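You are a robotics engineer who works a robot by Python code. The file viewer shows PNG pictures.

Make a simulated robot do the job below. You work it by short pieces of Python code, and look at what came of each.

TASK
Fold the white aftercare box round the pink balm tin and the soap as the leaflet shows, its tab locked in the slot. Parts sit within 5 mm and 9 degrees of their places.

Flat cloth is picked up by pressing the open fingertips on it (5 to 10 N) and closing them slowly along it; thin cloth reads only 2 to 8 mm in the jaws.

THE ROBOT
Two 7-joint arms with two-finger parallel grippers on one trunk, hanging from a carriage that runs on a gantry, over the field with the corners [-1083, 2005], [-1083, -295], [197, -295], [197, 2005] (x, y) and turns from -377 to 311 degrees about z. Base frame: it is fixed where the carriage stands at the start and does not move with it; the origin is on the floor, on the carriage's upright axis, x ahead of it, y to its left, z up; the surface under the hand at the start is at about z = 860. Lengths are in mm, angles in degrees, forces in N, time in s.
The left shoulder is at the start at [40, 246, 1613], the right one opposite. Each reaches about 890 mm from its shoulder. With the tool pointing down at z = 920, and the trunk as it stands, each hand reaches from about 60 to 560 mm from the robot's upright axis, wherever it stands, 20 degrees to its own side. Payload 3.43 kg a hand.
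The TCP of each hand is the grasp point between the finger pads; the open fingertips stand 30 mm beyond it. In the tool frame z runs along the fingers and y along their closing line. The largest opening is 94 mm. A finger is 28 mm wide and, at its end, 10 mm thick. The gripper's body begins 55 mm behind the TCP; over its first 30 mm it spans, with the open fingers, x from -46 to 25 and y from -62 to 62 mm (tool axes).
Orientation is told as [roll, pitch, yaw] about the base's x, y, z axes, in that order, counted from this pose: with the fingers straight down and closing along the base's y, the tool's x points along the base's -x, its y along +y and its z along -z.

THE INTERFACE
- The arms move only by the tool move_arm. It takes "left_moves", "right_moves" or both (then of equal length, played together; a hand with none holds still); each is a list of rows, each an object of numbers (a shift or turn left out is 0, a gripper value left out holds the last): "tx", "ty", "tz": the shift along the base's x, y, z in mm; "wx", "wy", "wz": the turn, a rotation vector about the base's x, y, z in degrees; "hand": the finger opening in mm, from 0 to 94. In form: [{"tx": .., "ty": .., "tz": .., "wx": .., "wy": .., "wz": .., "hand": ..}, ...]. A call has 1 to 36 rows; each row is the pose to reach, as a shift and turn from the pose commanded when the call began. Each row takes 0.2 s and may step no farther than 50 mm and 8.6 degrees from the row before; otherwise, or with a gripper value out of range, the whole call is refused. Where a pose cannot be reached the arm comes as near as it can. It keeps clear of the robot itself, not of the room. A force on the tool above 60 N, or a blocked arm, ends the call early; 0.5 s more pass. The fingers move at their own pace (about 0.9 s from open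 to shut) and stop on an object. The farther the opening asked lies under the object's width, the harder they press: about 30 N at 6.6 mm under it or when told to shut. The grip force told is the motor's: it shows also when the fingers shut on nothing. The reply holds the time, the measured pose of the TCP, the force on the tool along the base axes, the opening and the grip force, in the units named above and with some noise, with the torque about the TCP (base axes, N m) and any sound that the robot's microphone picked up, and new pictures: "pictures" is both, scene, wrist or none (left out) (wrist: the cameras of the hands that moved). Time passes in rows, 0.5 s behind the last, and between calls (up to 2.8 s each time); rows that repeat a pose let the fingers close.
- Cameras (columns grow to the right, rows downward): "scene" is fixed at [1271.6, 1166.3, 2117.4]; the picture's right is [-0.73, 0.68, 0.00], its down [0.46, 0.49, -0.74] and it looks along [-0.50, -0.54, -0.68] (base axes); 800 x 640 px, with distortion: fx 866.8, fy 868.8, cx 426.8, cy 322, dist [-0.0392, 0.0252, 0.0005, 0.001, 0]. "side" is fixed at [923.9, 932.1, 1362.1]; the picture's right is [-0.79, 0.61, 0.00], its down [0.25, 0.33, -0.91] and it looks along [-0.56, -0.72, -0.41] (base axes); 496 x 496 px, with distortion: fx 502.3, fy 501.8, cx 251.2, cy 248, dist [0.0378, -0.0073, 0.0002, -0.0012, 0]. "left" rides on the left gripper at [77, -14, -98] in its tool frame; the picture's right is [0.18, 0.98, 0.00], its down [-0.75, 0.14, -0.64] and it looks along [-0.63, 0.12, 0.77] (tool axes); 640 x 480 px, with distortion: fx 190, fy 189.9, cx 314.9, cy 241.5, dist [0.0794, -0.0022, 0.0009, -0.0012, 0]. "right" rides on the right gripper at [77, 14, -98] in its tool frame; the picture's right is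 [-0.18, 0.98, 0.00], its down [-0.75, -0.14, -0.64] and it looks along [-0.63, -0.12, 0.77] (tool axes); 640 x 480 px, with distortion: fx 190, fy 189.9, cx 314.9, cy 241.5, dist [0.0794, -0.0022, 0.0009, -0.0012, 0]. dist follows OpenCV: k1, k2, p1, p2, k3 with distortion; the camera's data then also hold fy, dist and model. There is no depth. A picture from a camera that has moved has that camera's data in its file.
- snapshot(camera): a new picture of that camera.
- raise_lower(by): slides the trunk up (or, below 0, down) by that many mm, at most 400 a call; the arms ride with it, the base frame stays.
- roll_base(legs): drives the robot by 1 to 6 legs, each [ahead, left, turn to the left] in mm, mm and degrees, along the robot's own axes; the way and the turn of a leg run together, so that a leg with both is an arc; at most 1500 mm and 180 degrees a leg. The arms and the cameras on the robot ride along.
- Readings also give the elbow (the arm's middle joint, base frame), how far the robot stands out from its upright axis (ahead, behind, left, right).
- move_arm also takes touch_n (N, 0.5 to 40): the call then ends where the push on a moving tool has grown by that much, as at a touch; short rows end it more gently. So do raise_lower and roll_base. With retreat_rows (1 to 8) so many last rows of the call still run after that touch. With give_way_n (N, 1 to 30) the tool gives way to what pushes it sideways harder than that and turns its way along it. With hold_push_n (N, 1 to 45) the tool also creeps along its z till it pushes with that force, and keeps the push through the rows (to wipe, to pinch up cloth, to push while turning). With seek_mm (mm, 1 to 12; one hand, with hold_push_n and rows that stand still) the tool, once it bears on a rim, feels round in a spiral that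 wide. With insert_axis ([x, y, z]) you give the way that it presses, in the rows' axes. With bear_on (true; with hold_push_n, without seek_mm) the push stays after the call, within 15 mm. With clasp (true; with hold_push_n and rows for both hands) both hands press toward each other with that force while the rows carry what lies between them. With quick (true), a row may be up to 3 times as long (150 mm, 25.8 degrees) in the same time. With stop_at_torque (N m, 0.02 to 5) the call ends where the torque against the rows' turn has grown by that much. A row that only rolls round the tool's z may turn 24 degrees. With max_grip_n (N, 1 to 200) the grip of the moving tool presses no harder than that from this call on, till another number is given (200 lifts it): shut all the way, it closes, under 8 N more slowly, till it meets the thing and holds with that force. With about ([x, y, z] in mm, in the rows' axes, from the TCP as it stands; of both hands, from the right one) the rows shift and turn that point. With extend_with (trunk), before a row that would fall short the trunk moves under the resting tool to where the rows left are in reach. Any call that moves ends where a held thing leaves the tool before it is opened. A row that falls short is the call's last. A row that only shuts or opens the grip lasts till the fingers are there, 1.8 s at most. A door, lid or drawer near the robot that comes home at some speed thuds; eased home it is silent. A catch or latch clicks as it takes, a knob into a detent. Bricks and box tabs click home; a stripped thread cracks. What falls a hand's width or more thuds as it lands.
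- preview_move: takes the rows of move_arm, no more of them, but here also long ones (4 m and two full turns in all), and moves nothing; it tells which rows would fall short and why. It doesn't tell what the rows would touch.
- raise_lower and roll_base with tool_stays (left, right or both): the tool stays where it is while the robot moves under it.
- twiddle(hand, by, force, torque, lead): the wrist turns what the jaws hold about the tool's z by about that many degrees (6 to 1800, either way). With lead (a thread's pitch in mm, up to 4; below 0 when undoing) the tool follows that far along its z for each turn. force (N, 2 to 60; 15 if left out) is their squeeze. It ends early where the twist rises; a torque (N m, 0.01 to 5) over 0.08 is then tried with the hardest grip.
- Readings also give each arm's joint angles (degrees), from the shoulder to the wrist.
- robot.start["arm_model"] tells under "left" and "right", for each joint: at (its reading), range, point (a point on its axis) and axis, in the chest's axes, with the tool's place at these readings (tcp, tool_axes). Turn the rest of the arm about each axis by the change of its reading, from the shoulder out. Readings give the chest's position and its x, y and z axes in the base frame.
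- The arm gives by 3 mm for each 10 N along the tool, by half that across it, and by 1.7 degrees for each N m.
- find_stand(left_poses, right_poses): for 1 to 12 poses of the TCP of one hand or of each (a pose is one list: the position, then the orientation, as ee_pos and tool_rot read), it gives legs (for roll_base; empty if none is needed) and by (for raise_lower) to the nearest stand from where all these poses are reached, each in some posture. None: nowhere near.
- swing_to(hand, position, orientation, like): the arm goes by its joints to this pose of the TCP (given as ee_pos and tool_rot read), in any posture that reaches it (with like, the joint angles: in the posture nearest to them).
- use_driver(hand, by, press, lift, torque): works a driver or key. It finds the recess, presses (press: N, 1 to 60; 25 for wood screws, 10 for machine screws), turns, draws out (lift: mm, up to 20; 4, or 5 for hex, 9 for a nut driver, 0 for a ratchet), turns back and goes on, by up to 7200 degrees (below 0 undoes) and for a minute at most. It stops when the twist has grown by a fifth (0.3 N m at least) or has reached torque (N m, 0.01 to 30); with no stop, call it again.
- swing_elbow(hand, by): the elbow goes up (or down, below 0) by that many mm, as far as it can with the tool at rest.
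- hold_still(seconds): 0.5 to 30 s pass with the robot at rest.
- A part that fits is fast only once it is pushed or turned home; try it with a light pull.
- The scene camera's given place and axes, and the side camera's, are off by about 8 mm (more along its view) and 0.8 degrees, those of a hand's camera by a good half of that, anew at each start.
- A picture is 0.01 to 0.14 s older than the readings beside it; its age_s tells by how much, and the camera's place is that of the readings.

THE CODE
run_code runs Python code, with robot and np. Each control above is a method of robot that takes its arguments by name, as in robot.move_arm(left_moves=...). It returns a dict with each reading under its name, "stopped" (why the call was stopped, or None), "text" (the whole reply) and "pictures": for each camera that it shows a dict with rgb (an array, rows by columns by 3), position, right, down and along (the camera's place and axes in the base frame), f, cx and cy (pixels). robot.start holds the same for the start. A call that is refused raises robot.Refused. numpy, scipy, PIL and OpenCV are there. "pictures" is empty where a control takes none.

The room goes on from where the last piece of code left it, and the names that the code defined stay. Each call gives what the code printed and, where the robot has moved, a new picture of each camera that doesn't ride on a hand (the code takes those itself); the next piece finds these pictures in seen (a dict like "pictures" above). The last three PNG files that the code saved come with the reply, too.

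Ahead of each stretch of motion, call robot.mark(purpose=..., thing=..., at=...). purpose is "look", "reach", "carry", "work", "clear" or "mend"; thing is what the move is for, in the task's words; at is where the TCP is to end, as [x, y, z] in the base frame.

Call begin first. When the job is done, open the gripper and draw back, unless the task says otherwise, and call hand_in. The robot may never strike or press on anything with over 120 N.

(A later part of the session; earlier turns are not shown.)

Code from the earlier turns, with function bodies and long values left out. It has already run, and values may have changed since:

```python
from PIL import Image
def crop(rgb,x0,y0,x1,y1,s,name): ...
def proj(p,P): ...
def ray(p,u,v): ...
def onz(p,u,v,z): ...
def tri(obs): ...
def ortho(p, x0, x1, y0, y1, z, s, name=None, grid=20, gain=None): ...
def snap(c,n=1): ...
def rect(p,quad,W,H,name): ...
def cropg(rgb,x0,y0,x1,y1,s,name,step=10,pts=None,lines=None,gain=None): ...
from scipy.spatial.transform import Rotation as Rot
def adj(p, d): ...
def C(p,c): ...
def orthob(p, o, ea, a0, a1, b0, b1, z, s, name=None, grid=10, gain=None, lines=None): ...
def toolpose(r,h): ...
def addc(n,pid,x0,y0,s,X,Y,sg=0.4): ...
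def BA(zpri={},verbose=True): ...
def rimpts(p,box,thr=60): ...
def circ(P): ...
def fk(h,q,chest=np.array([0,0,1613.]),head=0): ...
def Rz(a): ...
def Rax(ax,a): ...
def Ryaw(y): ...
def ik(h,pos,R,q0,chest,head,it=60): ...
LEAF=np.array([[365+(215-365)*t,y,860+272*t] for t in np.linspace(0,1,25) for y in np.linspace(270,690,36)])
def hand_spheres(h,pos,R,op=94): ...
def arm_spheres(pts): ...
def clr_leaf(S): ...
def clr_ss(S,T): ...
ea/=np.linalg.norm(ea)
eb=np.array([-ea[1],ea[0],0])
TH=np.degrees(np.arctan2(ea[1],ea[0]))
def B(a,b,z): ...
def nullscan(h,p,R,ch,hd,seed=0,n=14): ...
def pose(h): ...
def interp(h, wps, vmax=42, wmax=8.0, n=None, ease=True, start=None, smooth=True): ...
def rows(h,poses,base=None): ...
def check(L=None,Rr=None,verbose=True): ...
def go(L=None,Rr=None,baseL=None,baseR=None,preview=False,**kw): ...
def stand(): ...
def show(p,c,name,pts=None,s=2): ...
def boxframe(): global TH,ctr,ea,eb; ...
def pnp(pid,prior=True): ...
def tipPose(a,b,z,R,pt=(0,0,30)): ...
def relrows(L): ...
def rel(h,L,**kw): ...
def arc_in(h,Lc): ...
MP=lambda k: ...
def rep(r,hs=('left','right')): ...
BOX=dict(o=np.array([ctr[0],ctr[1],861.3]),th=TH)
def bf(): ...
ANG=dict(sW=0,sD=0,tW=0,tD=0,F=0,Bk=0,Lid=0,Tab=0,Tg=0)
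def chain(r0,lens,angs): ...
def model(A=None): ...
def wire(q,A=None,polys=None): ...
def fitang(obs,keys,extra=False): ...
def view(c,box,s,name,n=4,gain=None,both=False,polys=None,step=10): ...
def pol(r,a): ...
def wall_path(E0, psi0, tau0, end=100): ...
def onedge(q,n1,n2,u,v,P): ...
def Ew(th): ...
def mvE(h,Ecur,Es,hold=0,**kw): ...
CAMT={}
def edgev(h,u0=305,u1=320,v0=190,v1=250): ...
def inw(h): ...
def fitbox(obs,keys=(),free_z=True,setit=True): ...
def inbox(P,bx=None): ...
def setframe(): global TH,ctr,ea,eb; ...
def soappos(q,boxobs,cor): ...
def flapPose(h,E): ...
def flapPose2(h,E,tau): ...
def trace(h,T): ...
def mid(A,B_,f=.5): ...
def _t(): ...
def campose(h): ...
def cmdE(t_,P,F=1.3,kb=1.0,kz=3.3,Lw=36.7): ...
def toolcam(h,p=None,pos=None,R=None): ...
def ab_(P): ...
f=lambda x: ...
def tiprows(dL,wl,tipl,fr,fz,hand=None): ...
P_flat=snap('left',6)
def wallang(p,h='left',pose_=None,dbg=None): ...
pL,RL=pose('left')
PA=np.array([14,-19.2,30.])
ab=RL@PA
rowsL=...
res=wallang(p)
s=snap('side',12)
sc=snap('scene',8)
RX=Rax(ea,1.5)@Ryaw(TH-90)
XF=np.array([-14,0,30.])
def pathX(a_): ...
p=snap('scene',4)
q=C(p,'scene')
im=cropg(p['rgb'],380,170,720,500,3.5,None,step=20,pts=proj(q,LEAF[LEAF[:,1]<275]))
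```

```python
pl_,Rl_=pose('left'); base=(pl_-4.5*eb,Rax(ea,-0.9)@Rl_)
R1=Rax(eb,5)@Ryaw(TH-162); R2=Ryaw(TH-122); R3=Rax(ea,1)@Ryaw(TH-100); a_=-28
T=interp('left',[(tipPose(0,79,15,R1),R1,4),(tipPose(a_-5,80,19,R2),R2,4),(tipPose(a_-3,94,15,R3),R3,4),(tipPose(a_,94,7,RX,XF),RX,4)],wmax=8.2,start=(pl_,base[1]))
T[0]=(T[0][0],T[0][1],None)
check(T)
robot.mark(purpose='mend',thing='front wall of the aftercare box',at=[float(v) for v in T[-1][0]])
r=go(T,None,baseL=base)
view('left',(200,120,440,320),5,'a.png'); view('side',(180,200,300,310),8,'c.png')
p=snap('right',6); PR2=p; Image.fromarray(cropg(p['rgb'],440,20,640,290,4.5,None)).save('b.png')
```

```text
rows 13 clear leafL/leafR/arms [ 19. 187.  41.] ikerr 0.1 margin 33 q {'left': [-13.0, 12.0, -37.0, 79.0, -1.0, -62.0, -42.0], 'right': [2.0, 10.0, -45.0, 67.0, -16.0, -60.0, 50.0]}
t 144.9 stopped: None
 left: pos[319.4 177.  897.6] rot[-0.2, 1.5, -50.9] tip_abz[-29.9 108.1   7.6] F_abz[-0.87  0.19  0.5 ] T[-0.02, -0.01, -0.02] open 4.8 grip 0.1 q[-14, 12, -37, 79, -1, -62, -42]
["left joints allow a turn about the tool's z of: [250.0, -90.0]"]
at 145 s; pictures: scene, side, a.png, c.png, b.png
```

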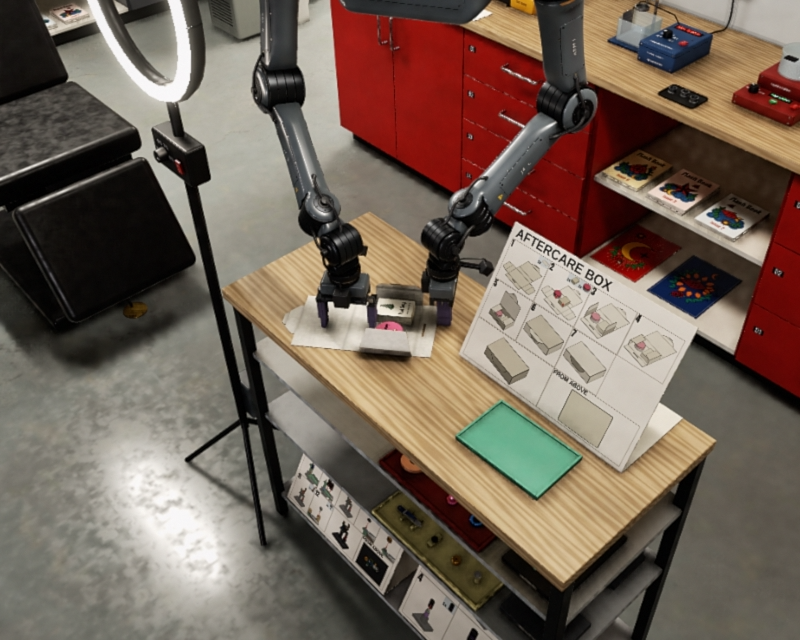

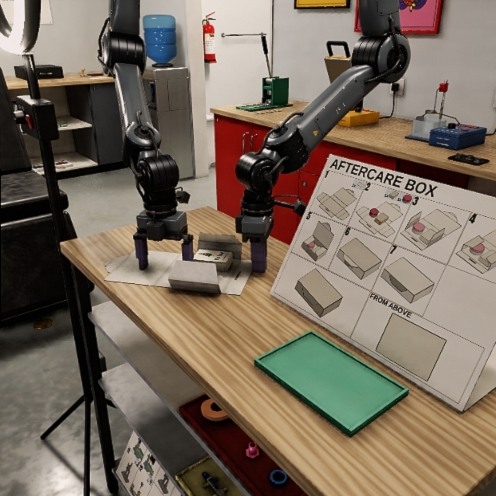

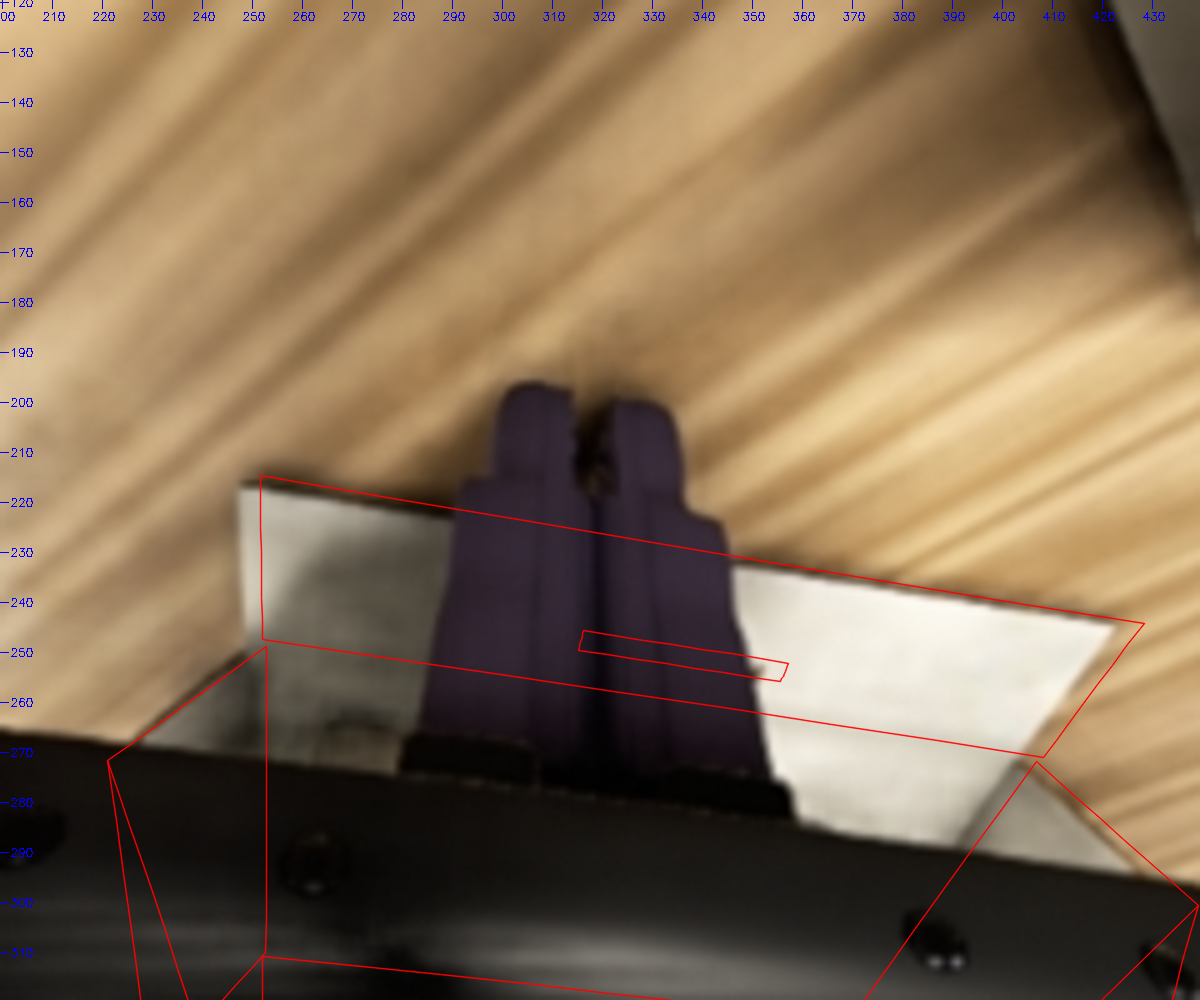

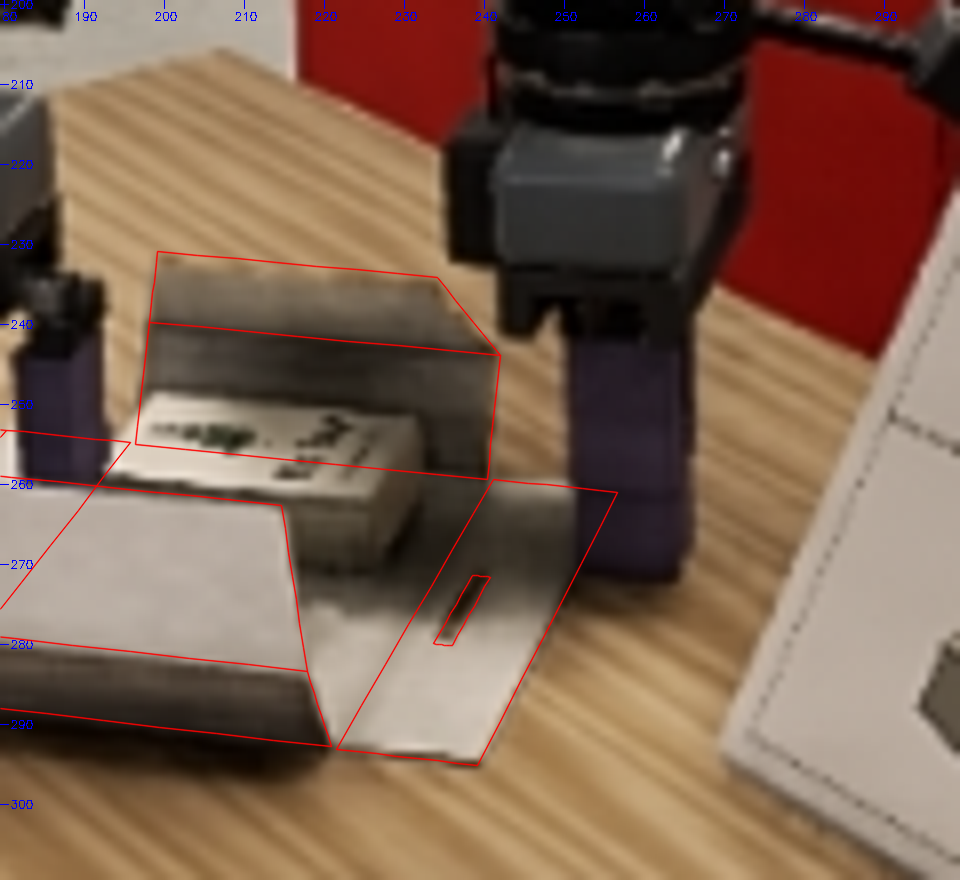

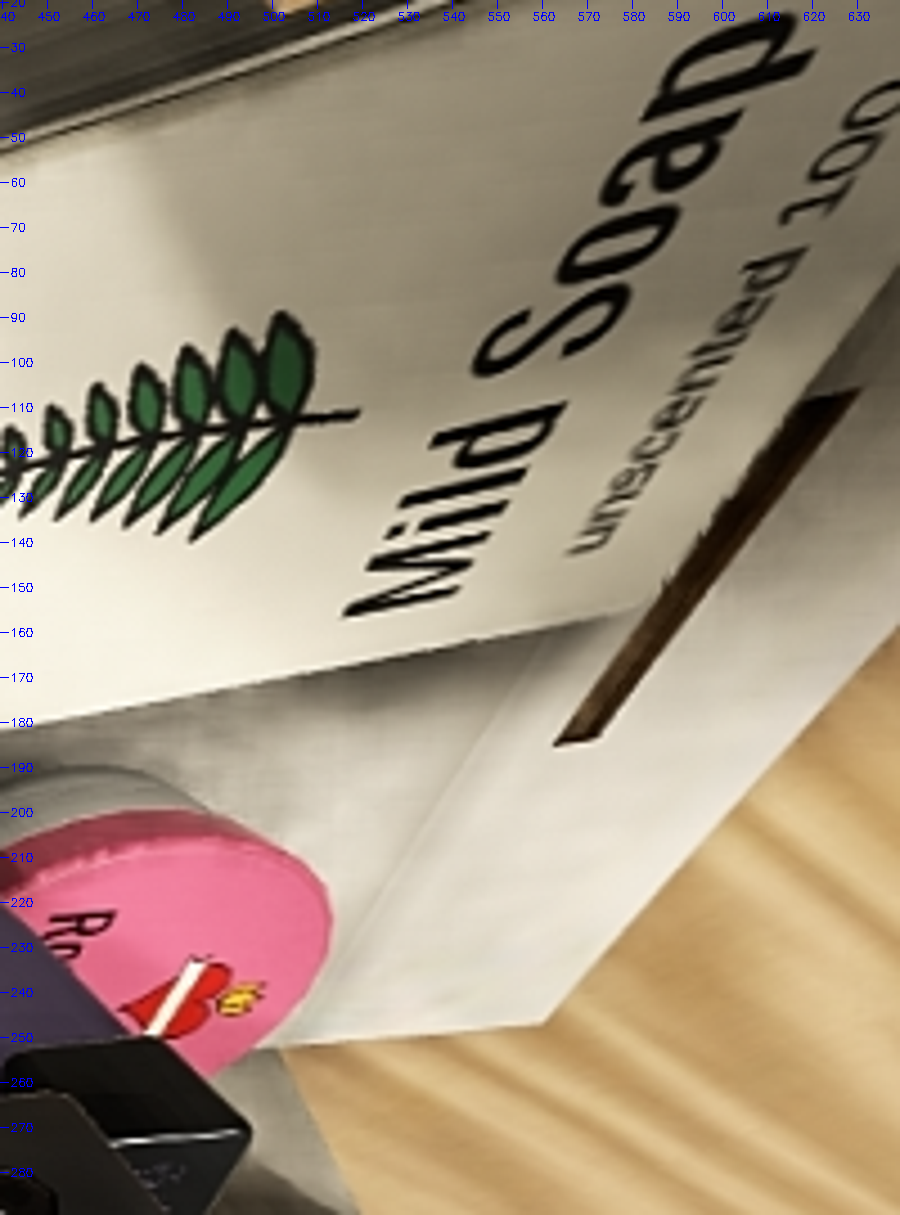

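```python
robot.mark(purpose='work',thing='aftercare box base (hold it down)',at=[float(v) for v in pose('right')[0]])
r=rel('right',[(-2.5,0,-1),(-5,0,-2)],hold_push_n=38,bear_on=True)
robot.mark(purpose='reach',thing='front wall of the aftercare box',at=[float(v) for v in pose('left')[0]-3.5*eb-[0,0,6]])
r=rel('left',[(0,-0.7,-2.5),(0,-1.2,-4.5),(0,-1.2,-6),(0,-1.2,-7.5),(0,-1.2,-9),(0,-1.2,-10.5)],touch_n=2.5)
view('left',(240,170,400,270),7,'a.png')
if r['stopped']:
    r=rel('left',[(0,-1.5,0.3),(0,-3,0.3),(0,-4.5,0.3),(0,-6,0.3),(0,-7.5,0.3),(0,-9,0.3)],touch_n=4.5)
    view('left',(240,170,400,270),7,'b.png')
```

```text
t 145.7 stopped: None
 left: pos[321.2 177.4 896.7] rot[-0.1, 1.5, -50.9] tip_abz[-28.2 107.3   6.7] F_abz[-0.51  0.8   0.5 ] T[-0.01, -0.03, -0.01] open 4.8 grip 0.2 q[-14, 12, -37, 79, -1, -62, -42]
 right: pos[473.   41.8 890.5] rot[-0.1, 0.0, 39.0] tip_abz[  4.3 -94.5   0.5] F_abz[-3.32 -3.62 37.8 ] T[0.16, 0.32, 0.0] open 93.2 grip 0.0 q[1, 10, -45, 67, -16, -60, 50]
t 147.3 stopped: stopped in row 6 (left hand): the force on the tool changed by as much
 left: pos[322.4 177.  890.3] rot[-0.1, 1.5, -50.9] tip_abz[-27.5 106.3   0.3] F_abz[-0.81  0.27  0.  ] T[0.03, -0.01, -0.01] open 4.8 grip 0.1 q[-13, 12, -37, 77, -1, -61, -42]
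 right: pos[473.   41.8 890.5] rot[-0.1, -0.1, 39.0] tip_abz[  4.4 -94.5   0.5] F_abz[-2.21 -3.36 37.7 ] T[0.15, 0.33, 0.07] open 93.2 grip 0.1 q[1, 10, -45, 67, -16, -60, 50]
t 148.8 stopped: stopped in row 5 (left hand): the force on the tool changed by as much
 left: pos[324.5 174.5 889.9] rot[-0.1, 1.6, -50.9] tip_abz[-2.75e+01  1.03e+02 -1.00e-01] F_abz[-1.02  1.6   0.9 ] T[0.03, 0.04, 0.04] open 4.8 grip 0.4 q[-12, 12, -38, 77, -1, -61, -42]
 right: pos[473.   41.9 890.5] rot[-0.1, -0.1, 39.0] tip_abz[  4.5 -94.4   0.5] F_abz[-3.64 -3.22 38.6 ] T[0.19, 0.36, 0.0] open 93.2 grip 0.0 q[1, 10, -45, 67, -16, -60, 50]
at 149 s; pictures: scene, side, a.png, b.png
```

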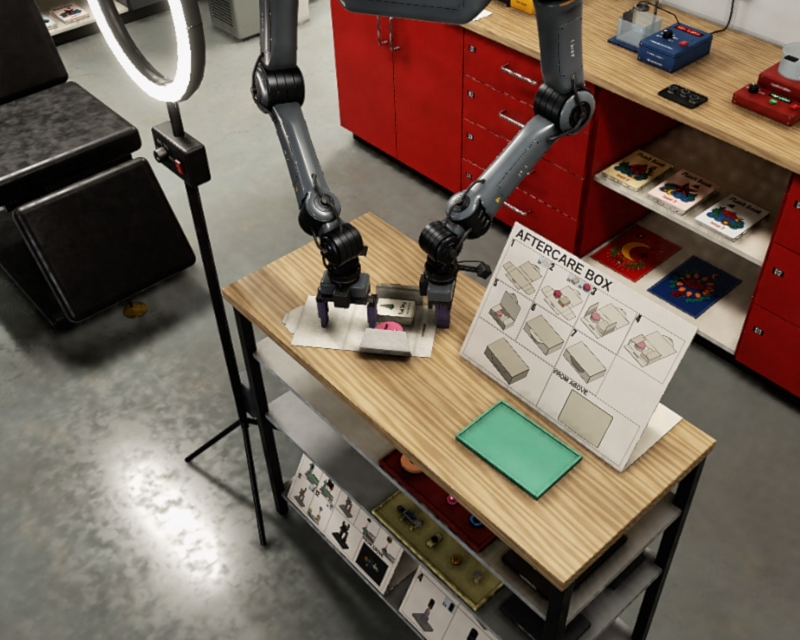

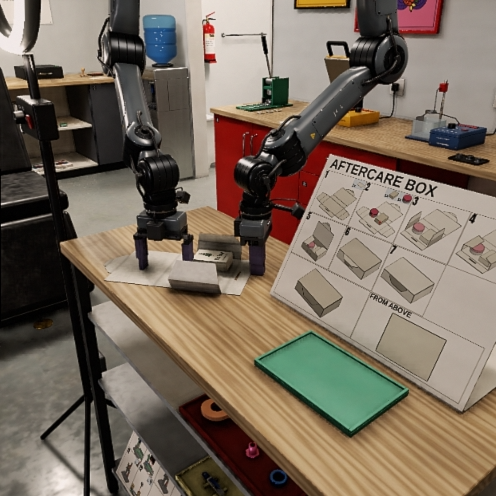

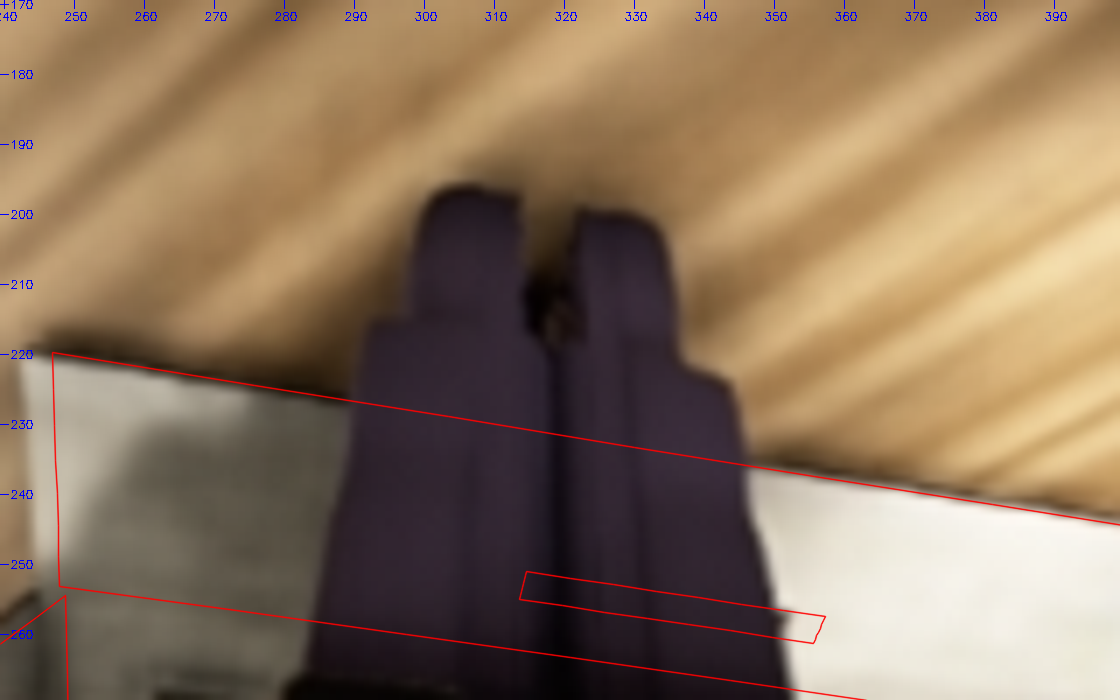

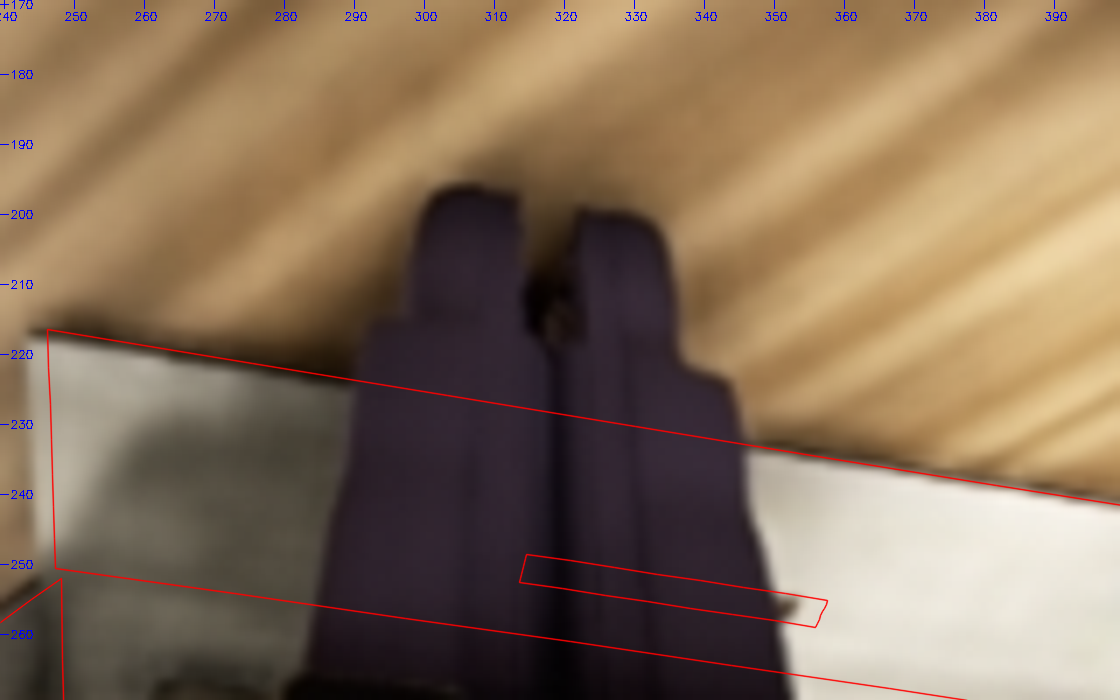

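```python
print(proj(CAMT['left'],np.array([[-14,0,28.6],[-15,0,28.6],[-14,-25,28.6],[-14,25,28.6],[14,-5,30]])))
print(edgev('left',270,285,210,235)[0],edgev('left',352,367,222,245)[0])
def cmdE(t_,P,F,kb=1.3,kz=3.3,Lw=36.7):
    c,s=np.cos(np.radians(t_)),np.sin(np.radians(t_)); return np.array([Lw*c-(P*c+F*s)/kb, Lw*s-(P*s-F*c)/kz])
for t_,P_,F_ in[(0,7,0),(12,7.5,2),(32,7,2),(54,6.5,1.4),(76,6,1.3),(96,6,1.3),(110,6,1.3),(115,6,1.3)]: print(t_,cmdE(t_,P_,F_).round(1))
```

```text
[[310.90113298 228.88741479]
 [310.68946733 229.83395262]
 [280.75117964 223.98360655]
 [339.86909459 233.56311893]
 [310.98998112 196.71139839]]
222.8857142857143 235.82692307692307
0 [31.3  0. ]
12 [29.9  7.8]
32 [25.7 18.8]
54 [17.8 28.3]
76 [ 6.8 33.9]
96 [-4.3 34.6]
110 [-11.9  32.6]
115 [-14.5  31.4]
at 149 s; pictures: none, as the robot has not moved
```

```python
E0=np.array([35.5,0.0])
def cE(t_,P,F,t0=1.0): return cmdE(t_,P,F)+t0*np.array([np.sin(np.radians(t_)),1-np.cos(np.radians(t_))])
pts=[np.array([34.8,-2.2]),np.array([31.5,-2.4]),np.array([31.2,-0.4]),cE(13,7,2),cE(33,6.5,2),cE(55,6.5,1.4),cE(77,6.5,1.3),cE(97,7,1.3),cE(109,8,1.3),np.array([-13.4,31.6])]
print(np.round(pts,1).tolist())
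robot.mark(purpose='work',thing='front wall of the aftercare box',at=[float(v) for v in pose('left')[0]+(pts[-1][0]-E0[0])*eb+[0,0,pts[-1][1]]])
r=rel('left',[(0,*(q_-E0)) for q_ in pts]); E0=pts[-1]
ANG['F']=113
view('left',(200,120,440,320),5,'a.png'); view('side',(180,220,290,310),9,'c.png',both=True)
```

```text
[[34.8, -2.2], [31.5, -2.4], [31.2, -0.4], [30.4, 8.4], [26.3, 19.6], [18.1, 29.1], [7.1, 34.7], [-3.8, 35.4], [-9.9, 33.6], [-13.4, 31.6]]
t 151.7 stopped: None
 left: pos[352.4 135.5 922.9] rot[0.0, 1.5, -50.9] tip_abz[-30.3  55.1  32.9] F_abz[ 0.3  -0.11  1.5 ] T[0.01, 0.0, 0.03] open 4.8 grip 0.0 q[-11, 10, -44, 81, 3, -68, -40]
 right: pos[473.   41.9 890.5] rot[-0.1, -0.1, 39.0] tip_abz[  4.5 -94.4   0.5] F_abz[-3.11 -2.88 38.1 ] T[0.14, 0.35, 0.06] open 93.2 grip 0.0 q[1, 10, -45, 67, -16, -60, 50]
at 152 s; pictures: scene, side, a.png, c.png
```

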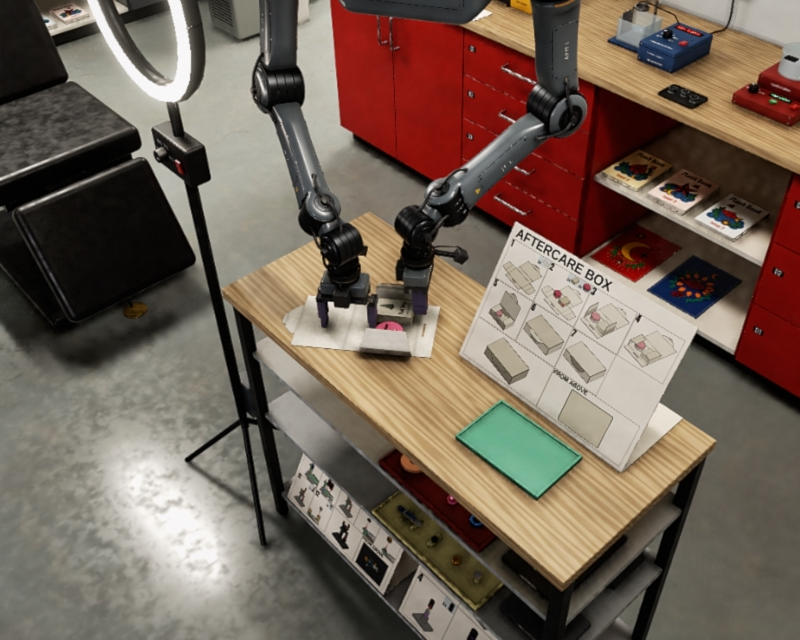

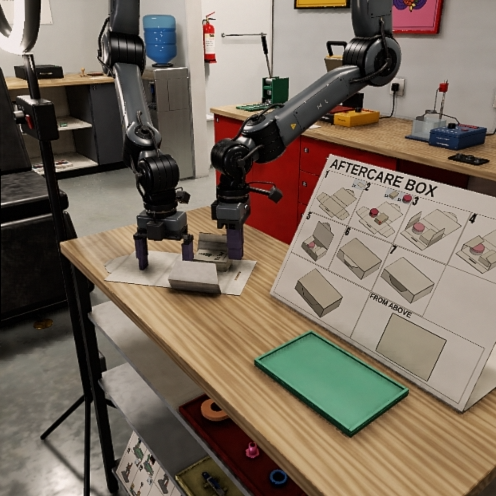

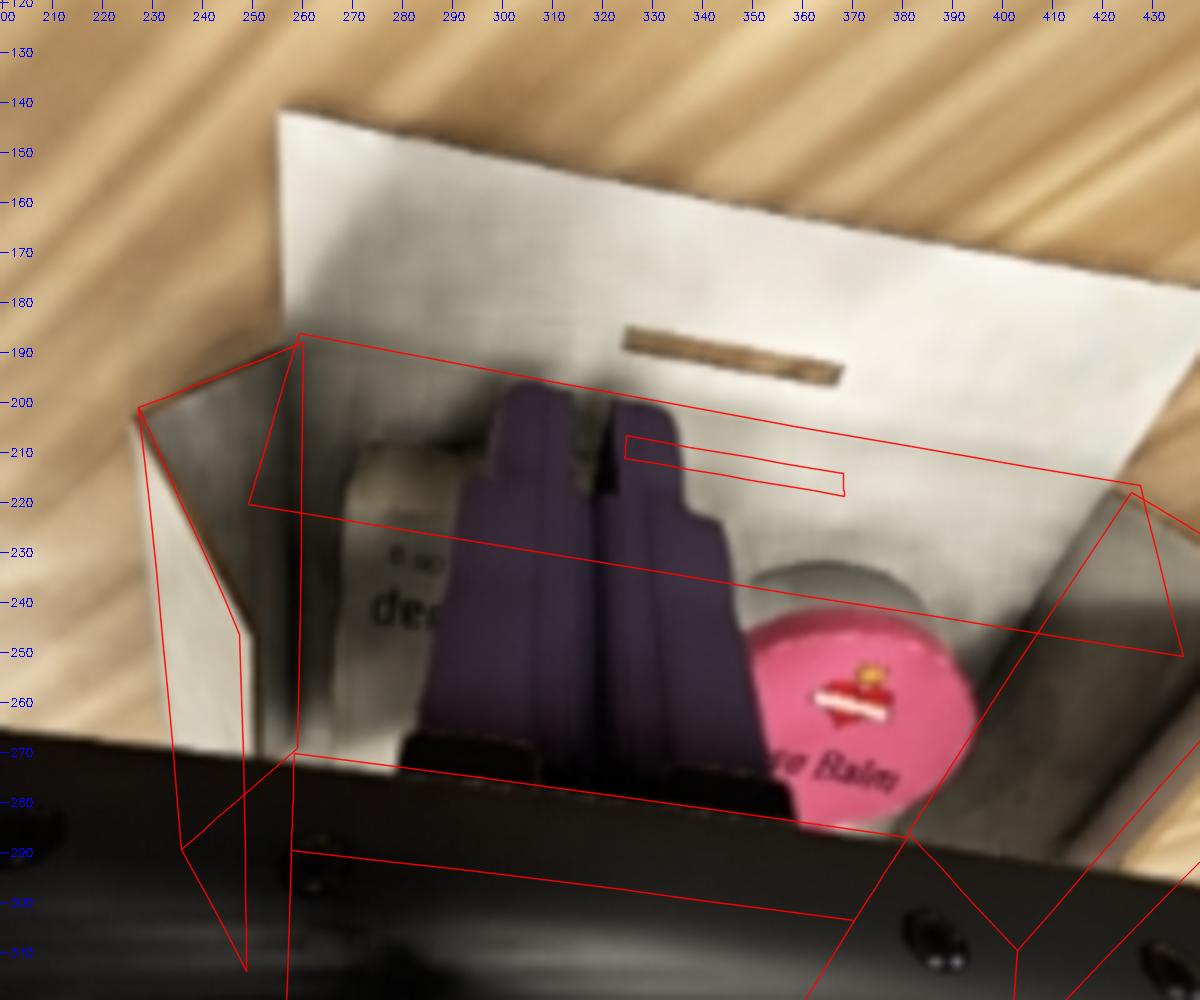

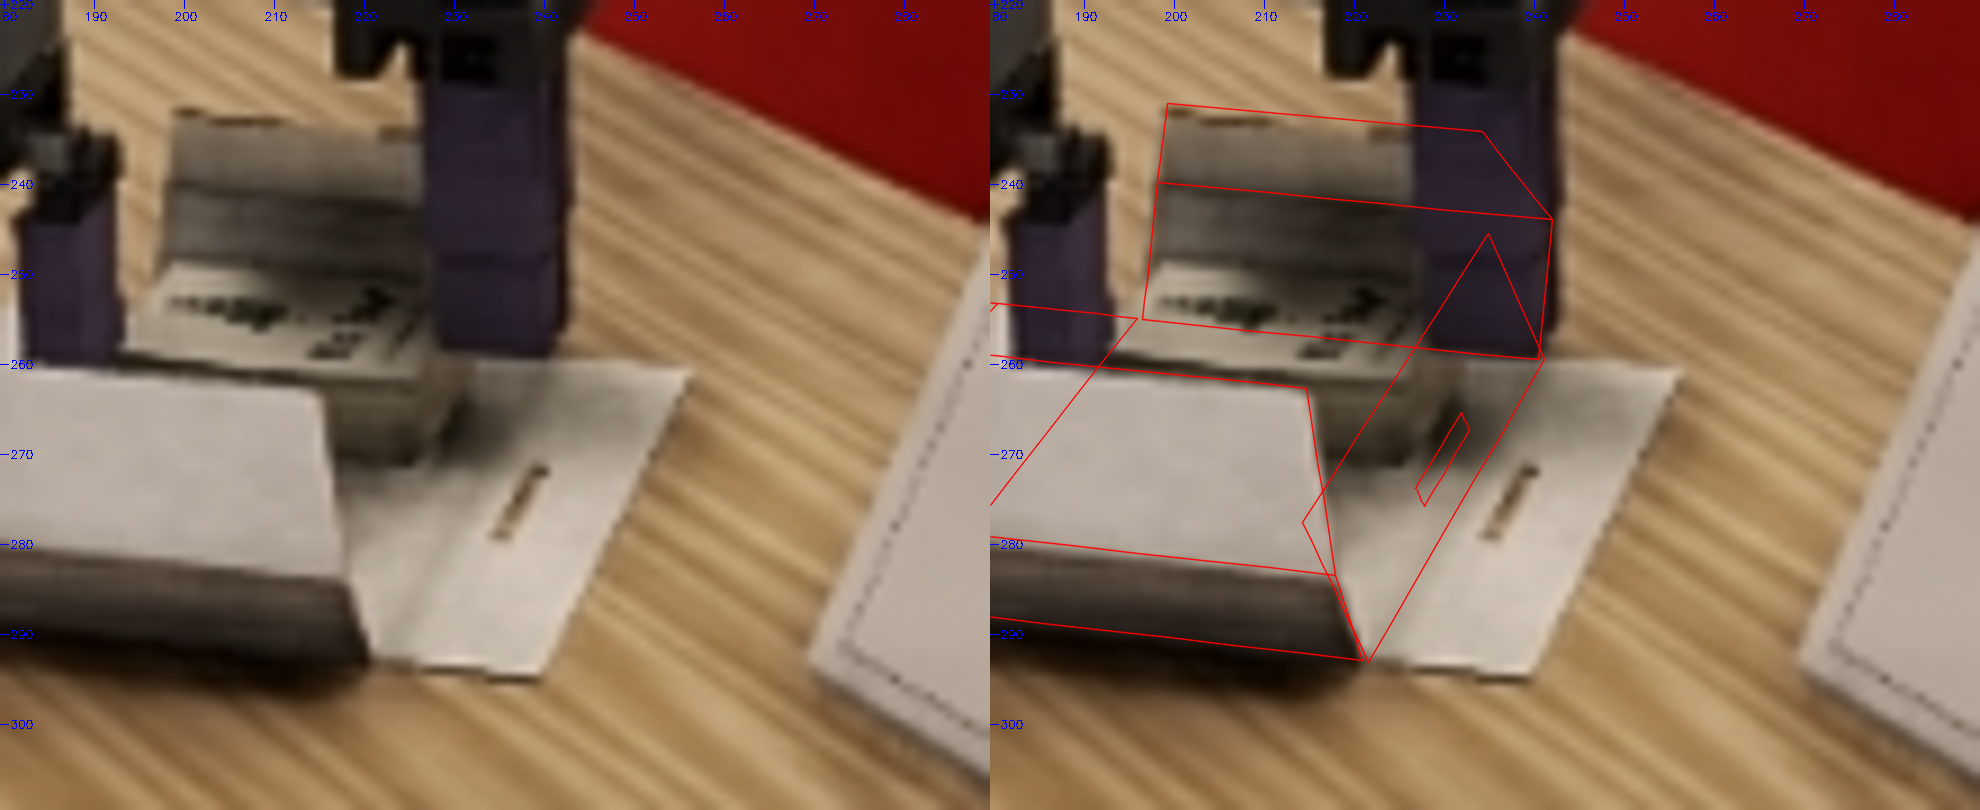

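```python
ANG['F']=0
p=snap('right',6); PR3=p
a=cropg(PR2['rgb'],480,90,640,270,5,None); b=cropg(p['rgb'],480,90,640,270,5,None); Image.fromarray(np.hstack([a,b])).save('a.png')
p=snap('left',6); PL3=p; Image.fromarray(cropg(p['rgb'],220,120,480,300,5,None)).save('b.png')
print(robot.start.keys()); print(robot.start['text'][:3000])
```

```text
dict_keys(['stopped', 'text', 'clock', 'left_ee_pos', 'left_tool_rot', 'left_ft_force', 'left_ft_torque', 'left_opening', 'left_finger_force', 'left_joint angles', 'left_elbow', 'right_ee_pos', 'right_tool_rot', 'right_ft_force', 'right_ft_torque', 'right_opening', 'right_finger_force', 'right_joint angles', 'right_elbow', 'trunk travel left (down, up)', 'robot x, y, heading', 'stands out', 'chest position', 'chest axes', 'pictures', 'arm_model'])
clock: 0.0
left_ee_pos: [268.9, 377.7, 1144.7]
left_tool_rot: [0.0, 0.0, 0.0]
left_ft_force: [-1.1, 0.6, -0.1]
left_ft_torque: [-0.01, 0.0, 0.02]
left_opening: 94.2
left_finger_force: 0.1
left_joint angles: [-21.6, -3.9, 20.3, 123.9, 18.1, -102.9, -38.0]
left_elbow: [-58.8, 233.5, 1287.9]
right_ee_pos: [463.1, 12.1, 1147.5]
right_tool_rot: [0.0, 0.0, 0.0]
right_ft_force: [-0.8, -0.1, -0.1]
right_ft_torque: [-0.02, -0.03, 0.01]
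right_opening: 94.0
right_finger_force: 0.1
right_joint angles: [16.0, -8.8, -32.4, 82.4, 7.6, -100.7, 25.9]
right_elbow: [159.3, -177.8, 1301.6]
trunk travel left (down, up): [-766.0, 15.0]
robot x, y, heading: [1.1, 2.0, 0.3]
stands out: [515.0, 129.0, 439.0, 312.0]
chest position: [-0.0, -0.5, 1613.0]
chest axes: [[1.0, 0.0, 0.0], [0.0, 1.0, 0.0], [0.0, 0.0, 1.0]]
at 152 s; pictures: a.png, b.png
```

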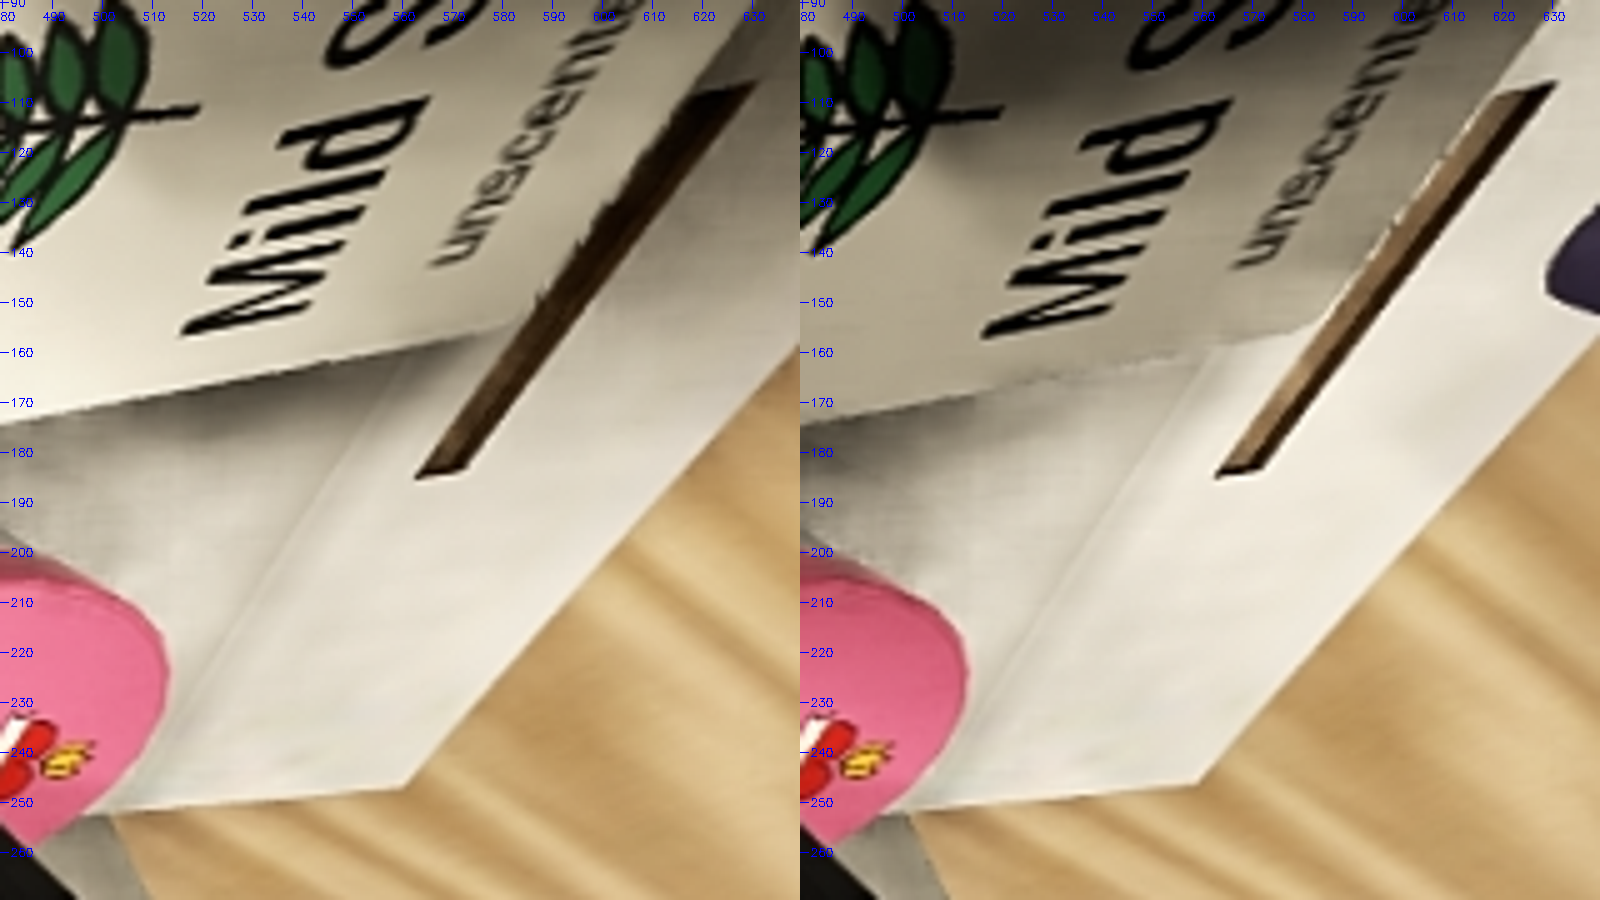

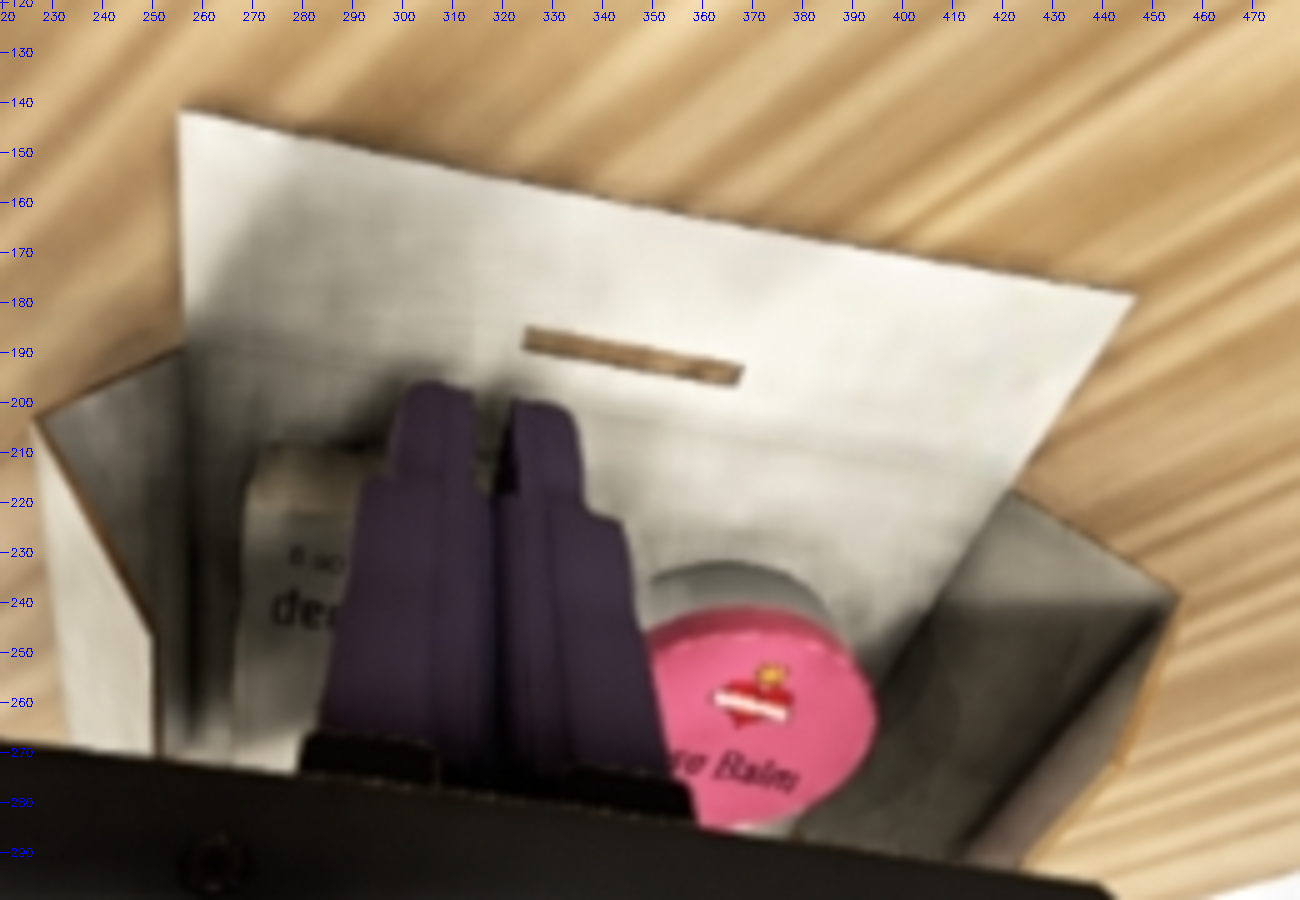

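```python
pl_,Rl_=pose('left')
Rt=Rax(eb,-0.7)@Rax(ea,1.5)@Ryaw(TH-90+2)
wl=np.degrees(Rot.from_matrix(Rt@Rl_.T).as_rotvec()); tipl=Rl_@np.array([0,0,30.])
Lr=tiprows(np.array([5.0,53.7,-26.0]),wl,tipl,[0.15,0.45,0.75,0.94,1],[0.0,0.12,0.42,0.8,1],hand=50)
robot.mark(purpose='mend',thing='front wall of the aftercare box',at=[float(v) for v in pl_+5*ea+51*eb-[0,0,31]])
r=rel('left',Lr)
r=rel('left',[(0,0,-2.5),(0,0,-4.5),(0,0,-6),(0,0,-7.5),(0,0,-9),(0,0,-10.5)],touch_n=2.5)
view('left',(240,170,400,270),7,'a.png')
if r['stopped']:
    r=rel('left',[(0,-1.5,0.3),(0,-3,0.3),(0,-4.5,0.3),(0,-6,0.3),(0,-7.5,0.3),(0,-9,0.3)],touch_n=4.5)
    view('left',(240,170,400,270),7,'b.png')
print(edgev('left',305,317,215,240)[0])
PR4=snap('right',8)
```

```text
t 153.2 stopped: None
 left: pos[322.5 181.5 896.2] rot[0.5, 1.4, -49.0] tip_abz[-24.3 109.6   6.2] F_abz[-0.5  -0.62 -0.2 ] T[-0.01, -0.01, 0.0] open 50.2 grip 0.0 q[-13, 12, -37, 79, -1, -62, -40]
 right: pos[473.   41.9 890.5] rot[-0.1, -0.1, 39.0] tip_abz[  4.5 -94.4   0.5] F_abz[-3.47 -2.85 37.9 ] T[0.13, 0.31, -0.01] open 93.2 grip 0.1 q[1, 10, -45, 67, -16, -60, 50]
t 154.6 stopped: stopped in row 5 (left hand): the force on the tool changed by as much
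 left: pos[323.3 182.3 891.3] rot[0.5, 1.4, -49.0] tip_abz[-23.2 109.8   1.3] F_abz[-0.36  0.03 -0.6 ] T[0.01, 0.02, 0.03] open 50.2 grip 0.0 q[-13, 12, -37, 77, -1, -61, -40]
 right: pos[473.   41.9 890.5] rot[-0.1, -0.1, 39.0] tip_abz[  4.5 -94.4   0.5] F_abz[-2.74 -3.7  38.3 ] T[0.15, 0.31, 0.01] open 93.2 grip 0.0 q[1, 10, -45, 67, -16, -60, 50]
t 156.2 stopped: stopped in row 5 (left hand): the force on the tool changed by as much
 left: pos[326.4 177.5 890.4] rot[0.4, 1.5, -49.0] tip_abz[-23.9 104.1   0.4] F_abz[-0.42  2.02 -0.8 ] T[0.02, 0.03, -0.04] open 50.2 grip 0.5 q[-12, 12, -38, 77, 0, -61, -40]
 right: pos[473.   41.9 890.5] rot[-0.1, -0.1, 39.0] tip_abz[  4.5 -94.4   0.5] F_abz[-2.52 -3.11 38.2 ] T[0.14, 0.32, 0.04] open 93.2 grip 0.1 q[1, 10, -45, 67, -16, -60, 50]
228.24474642757076
at 156 s; pictures: scene, side, a.png, b.png
```

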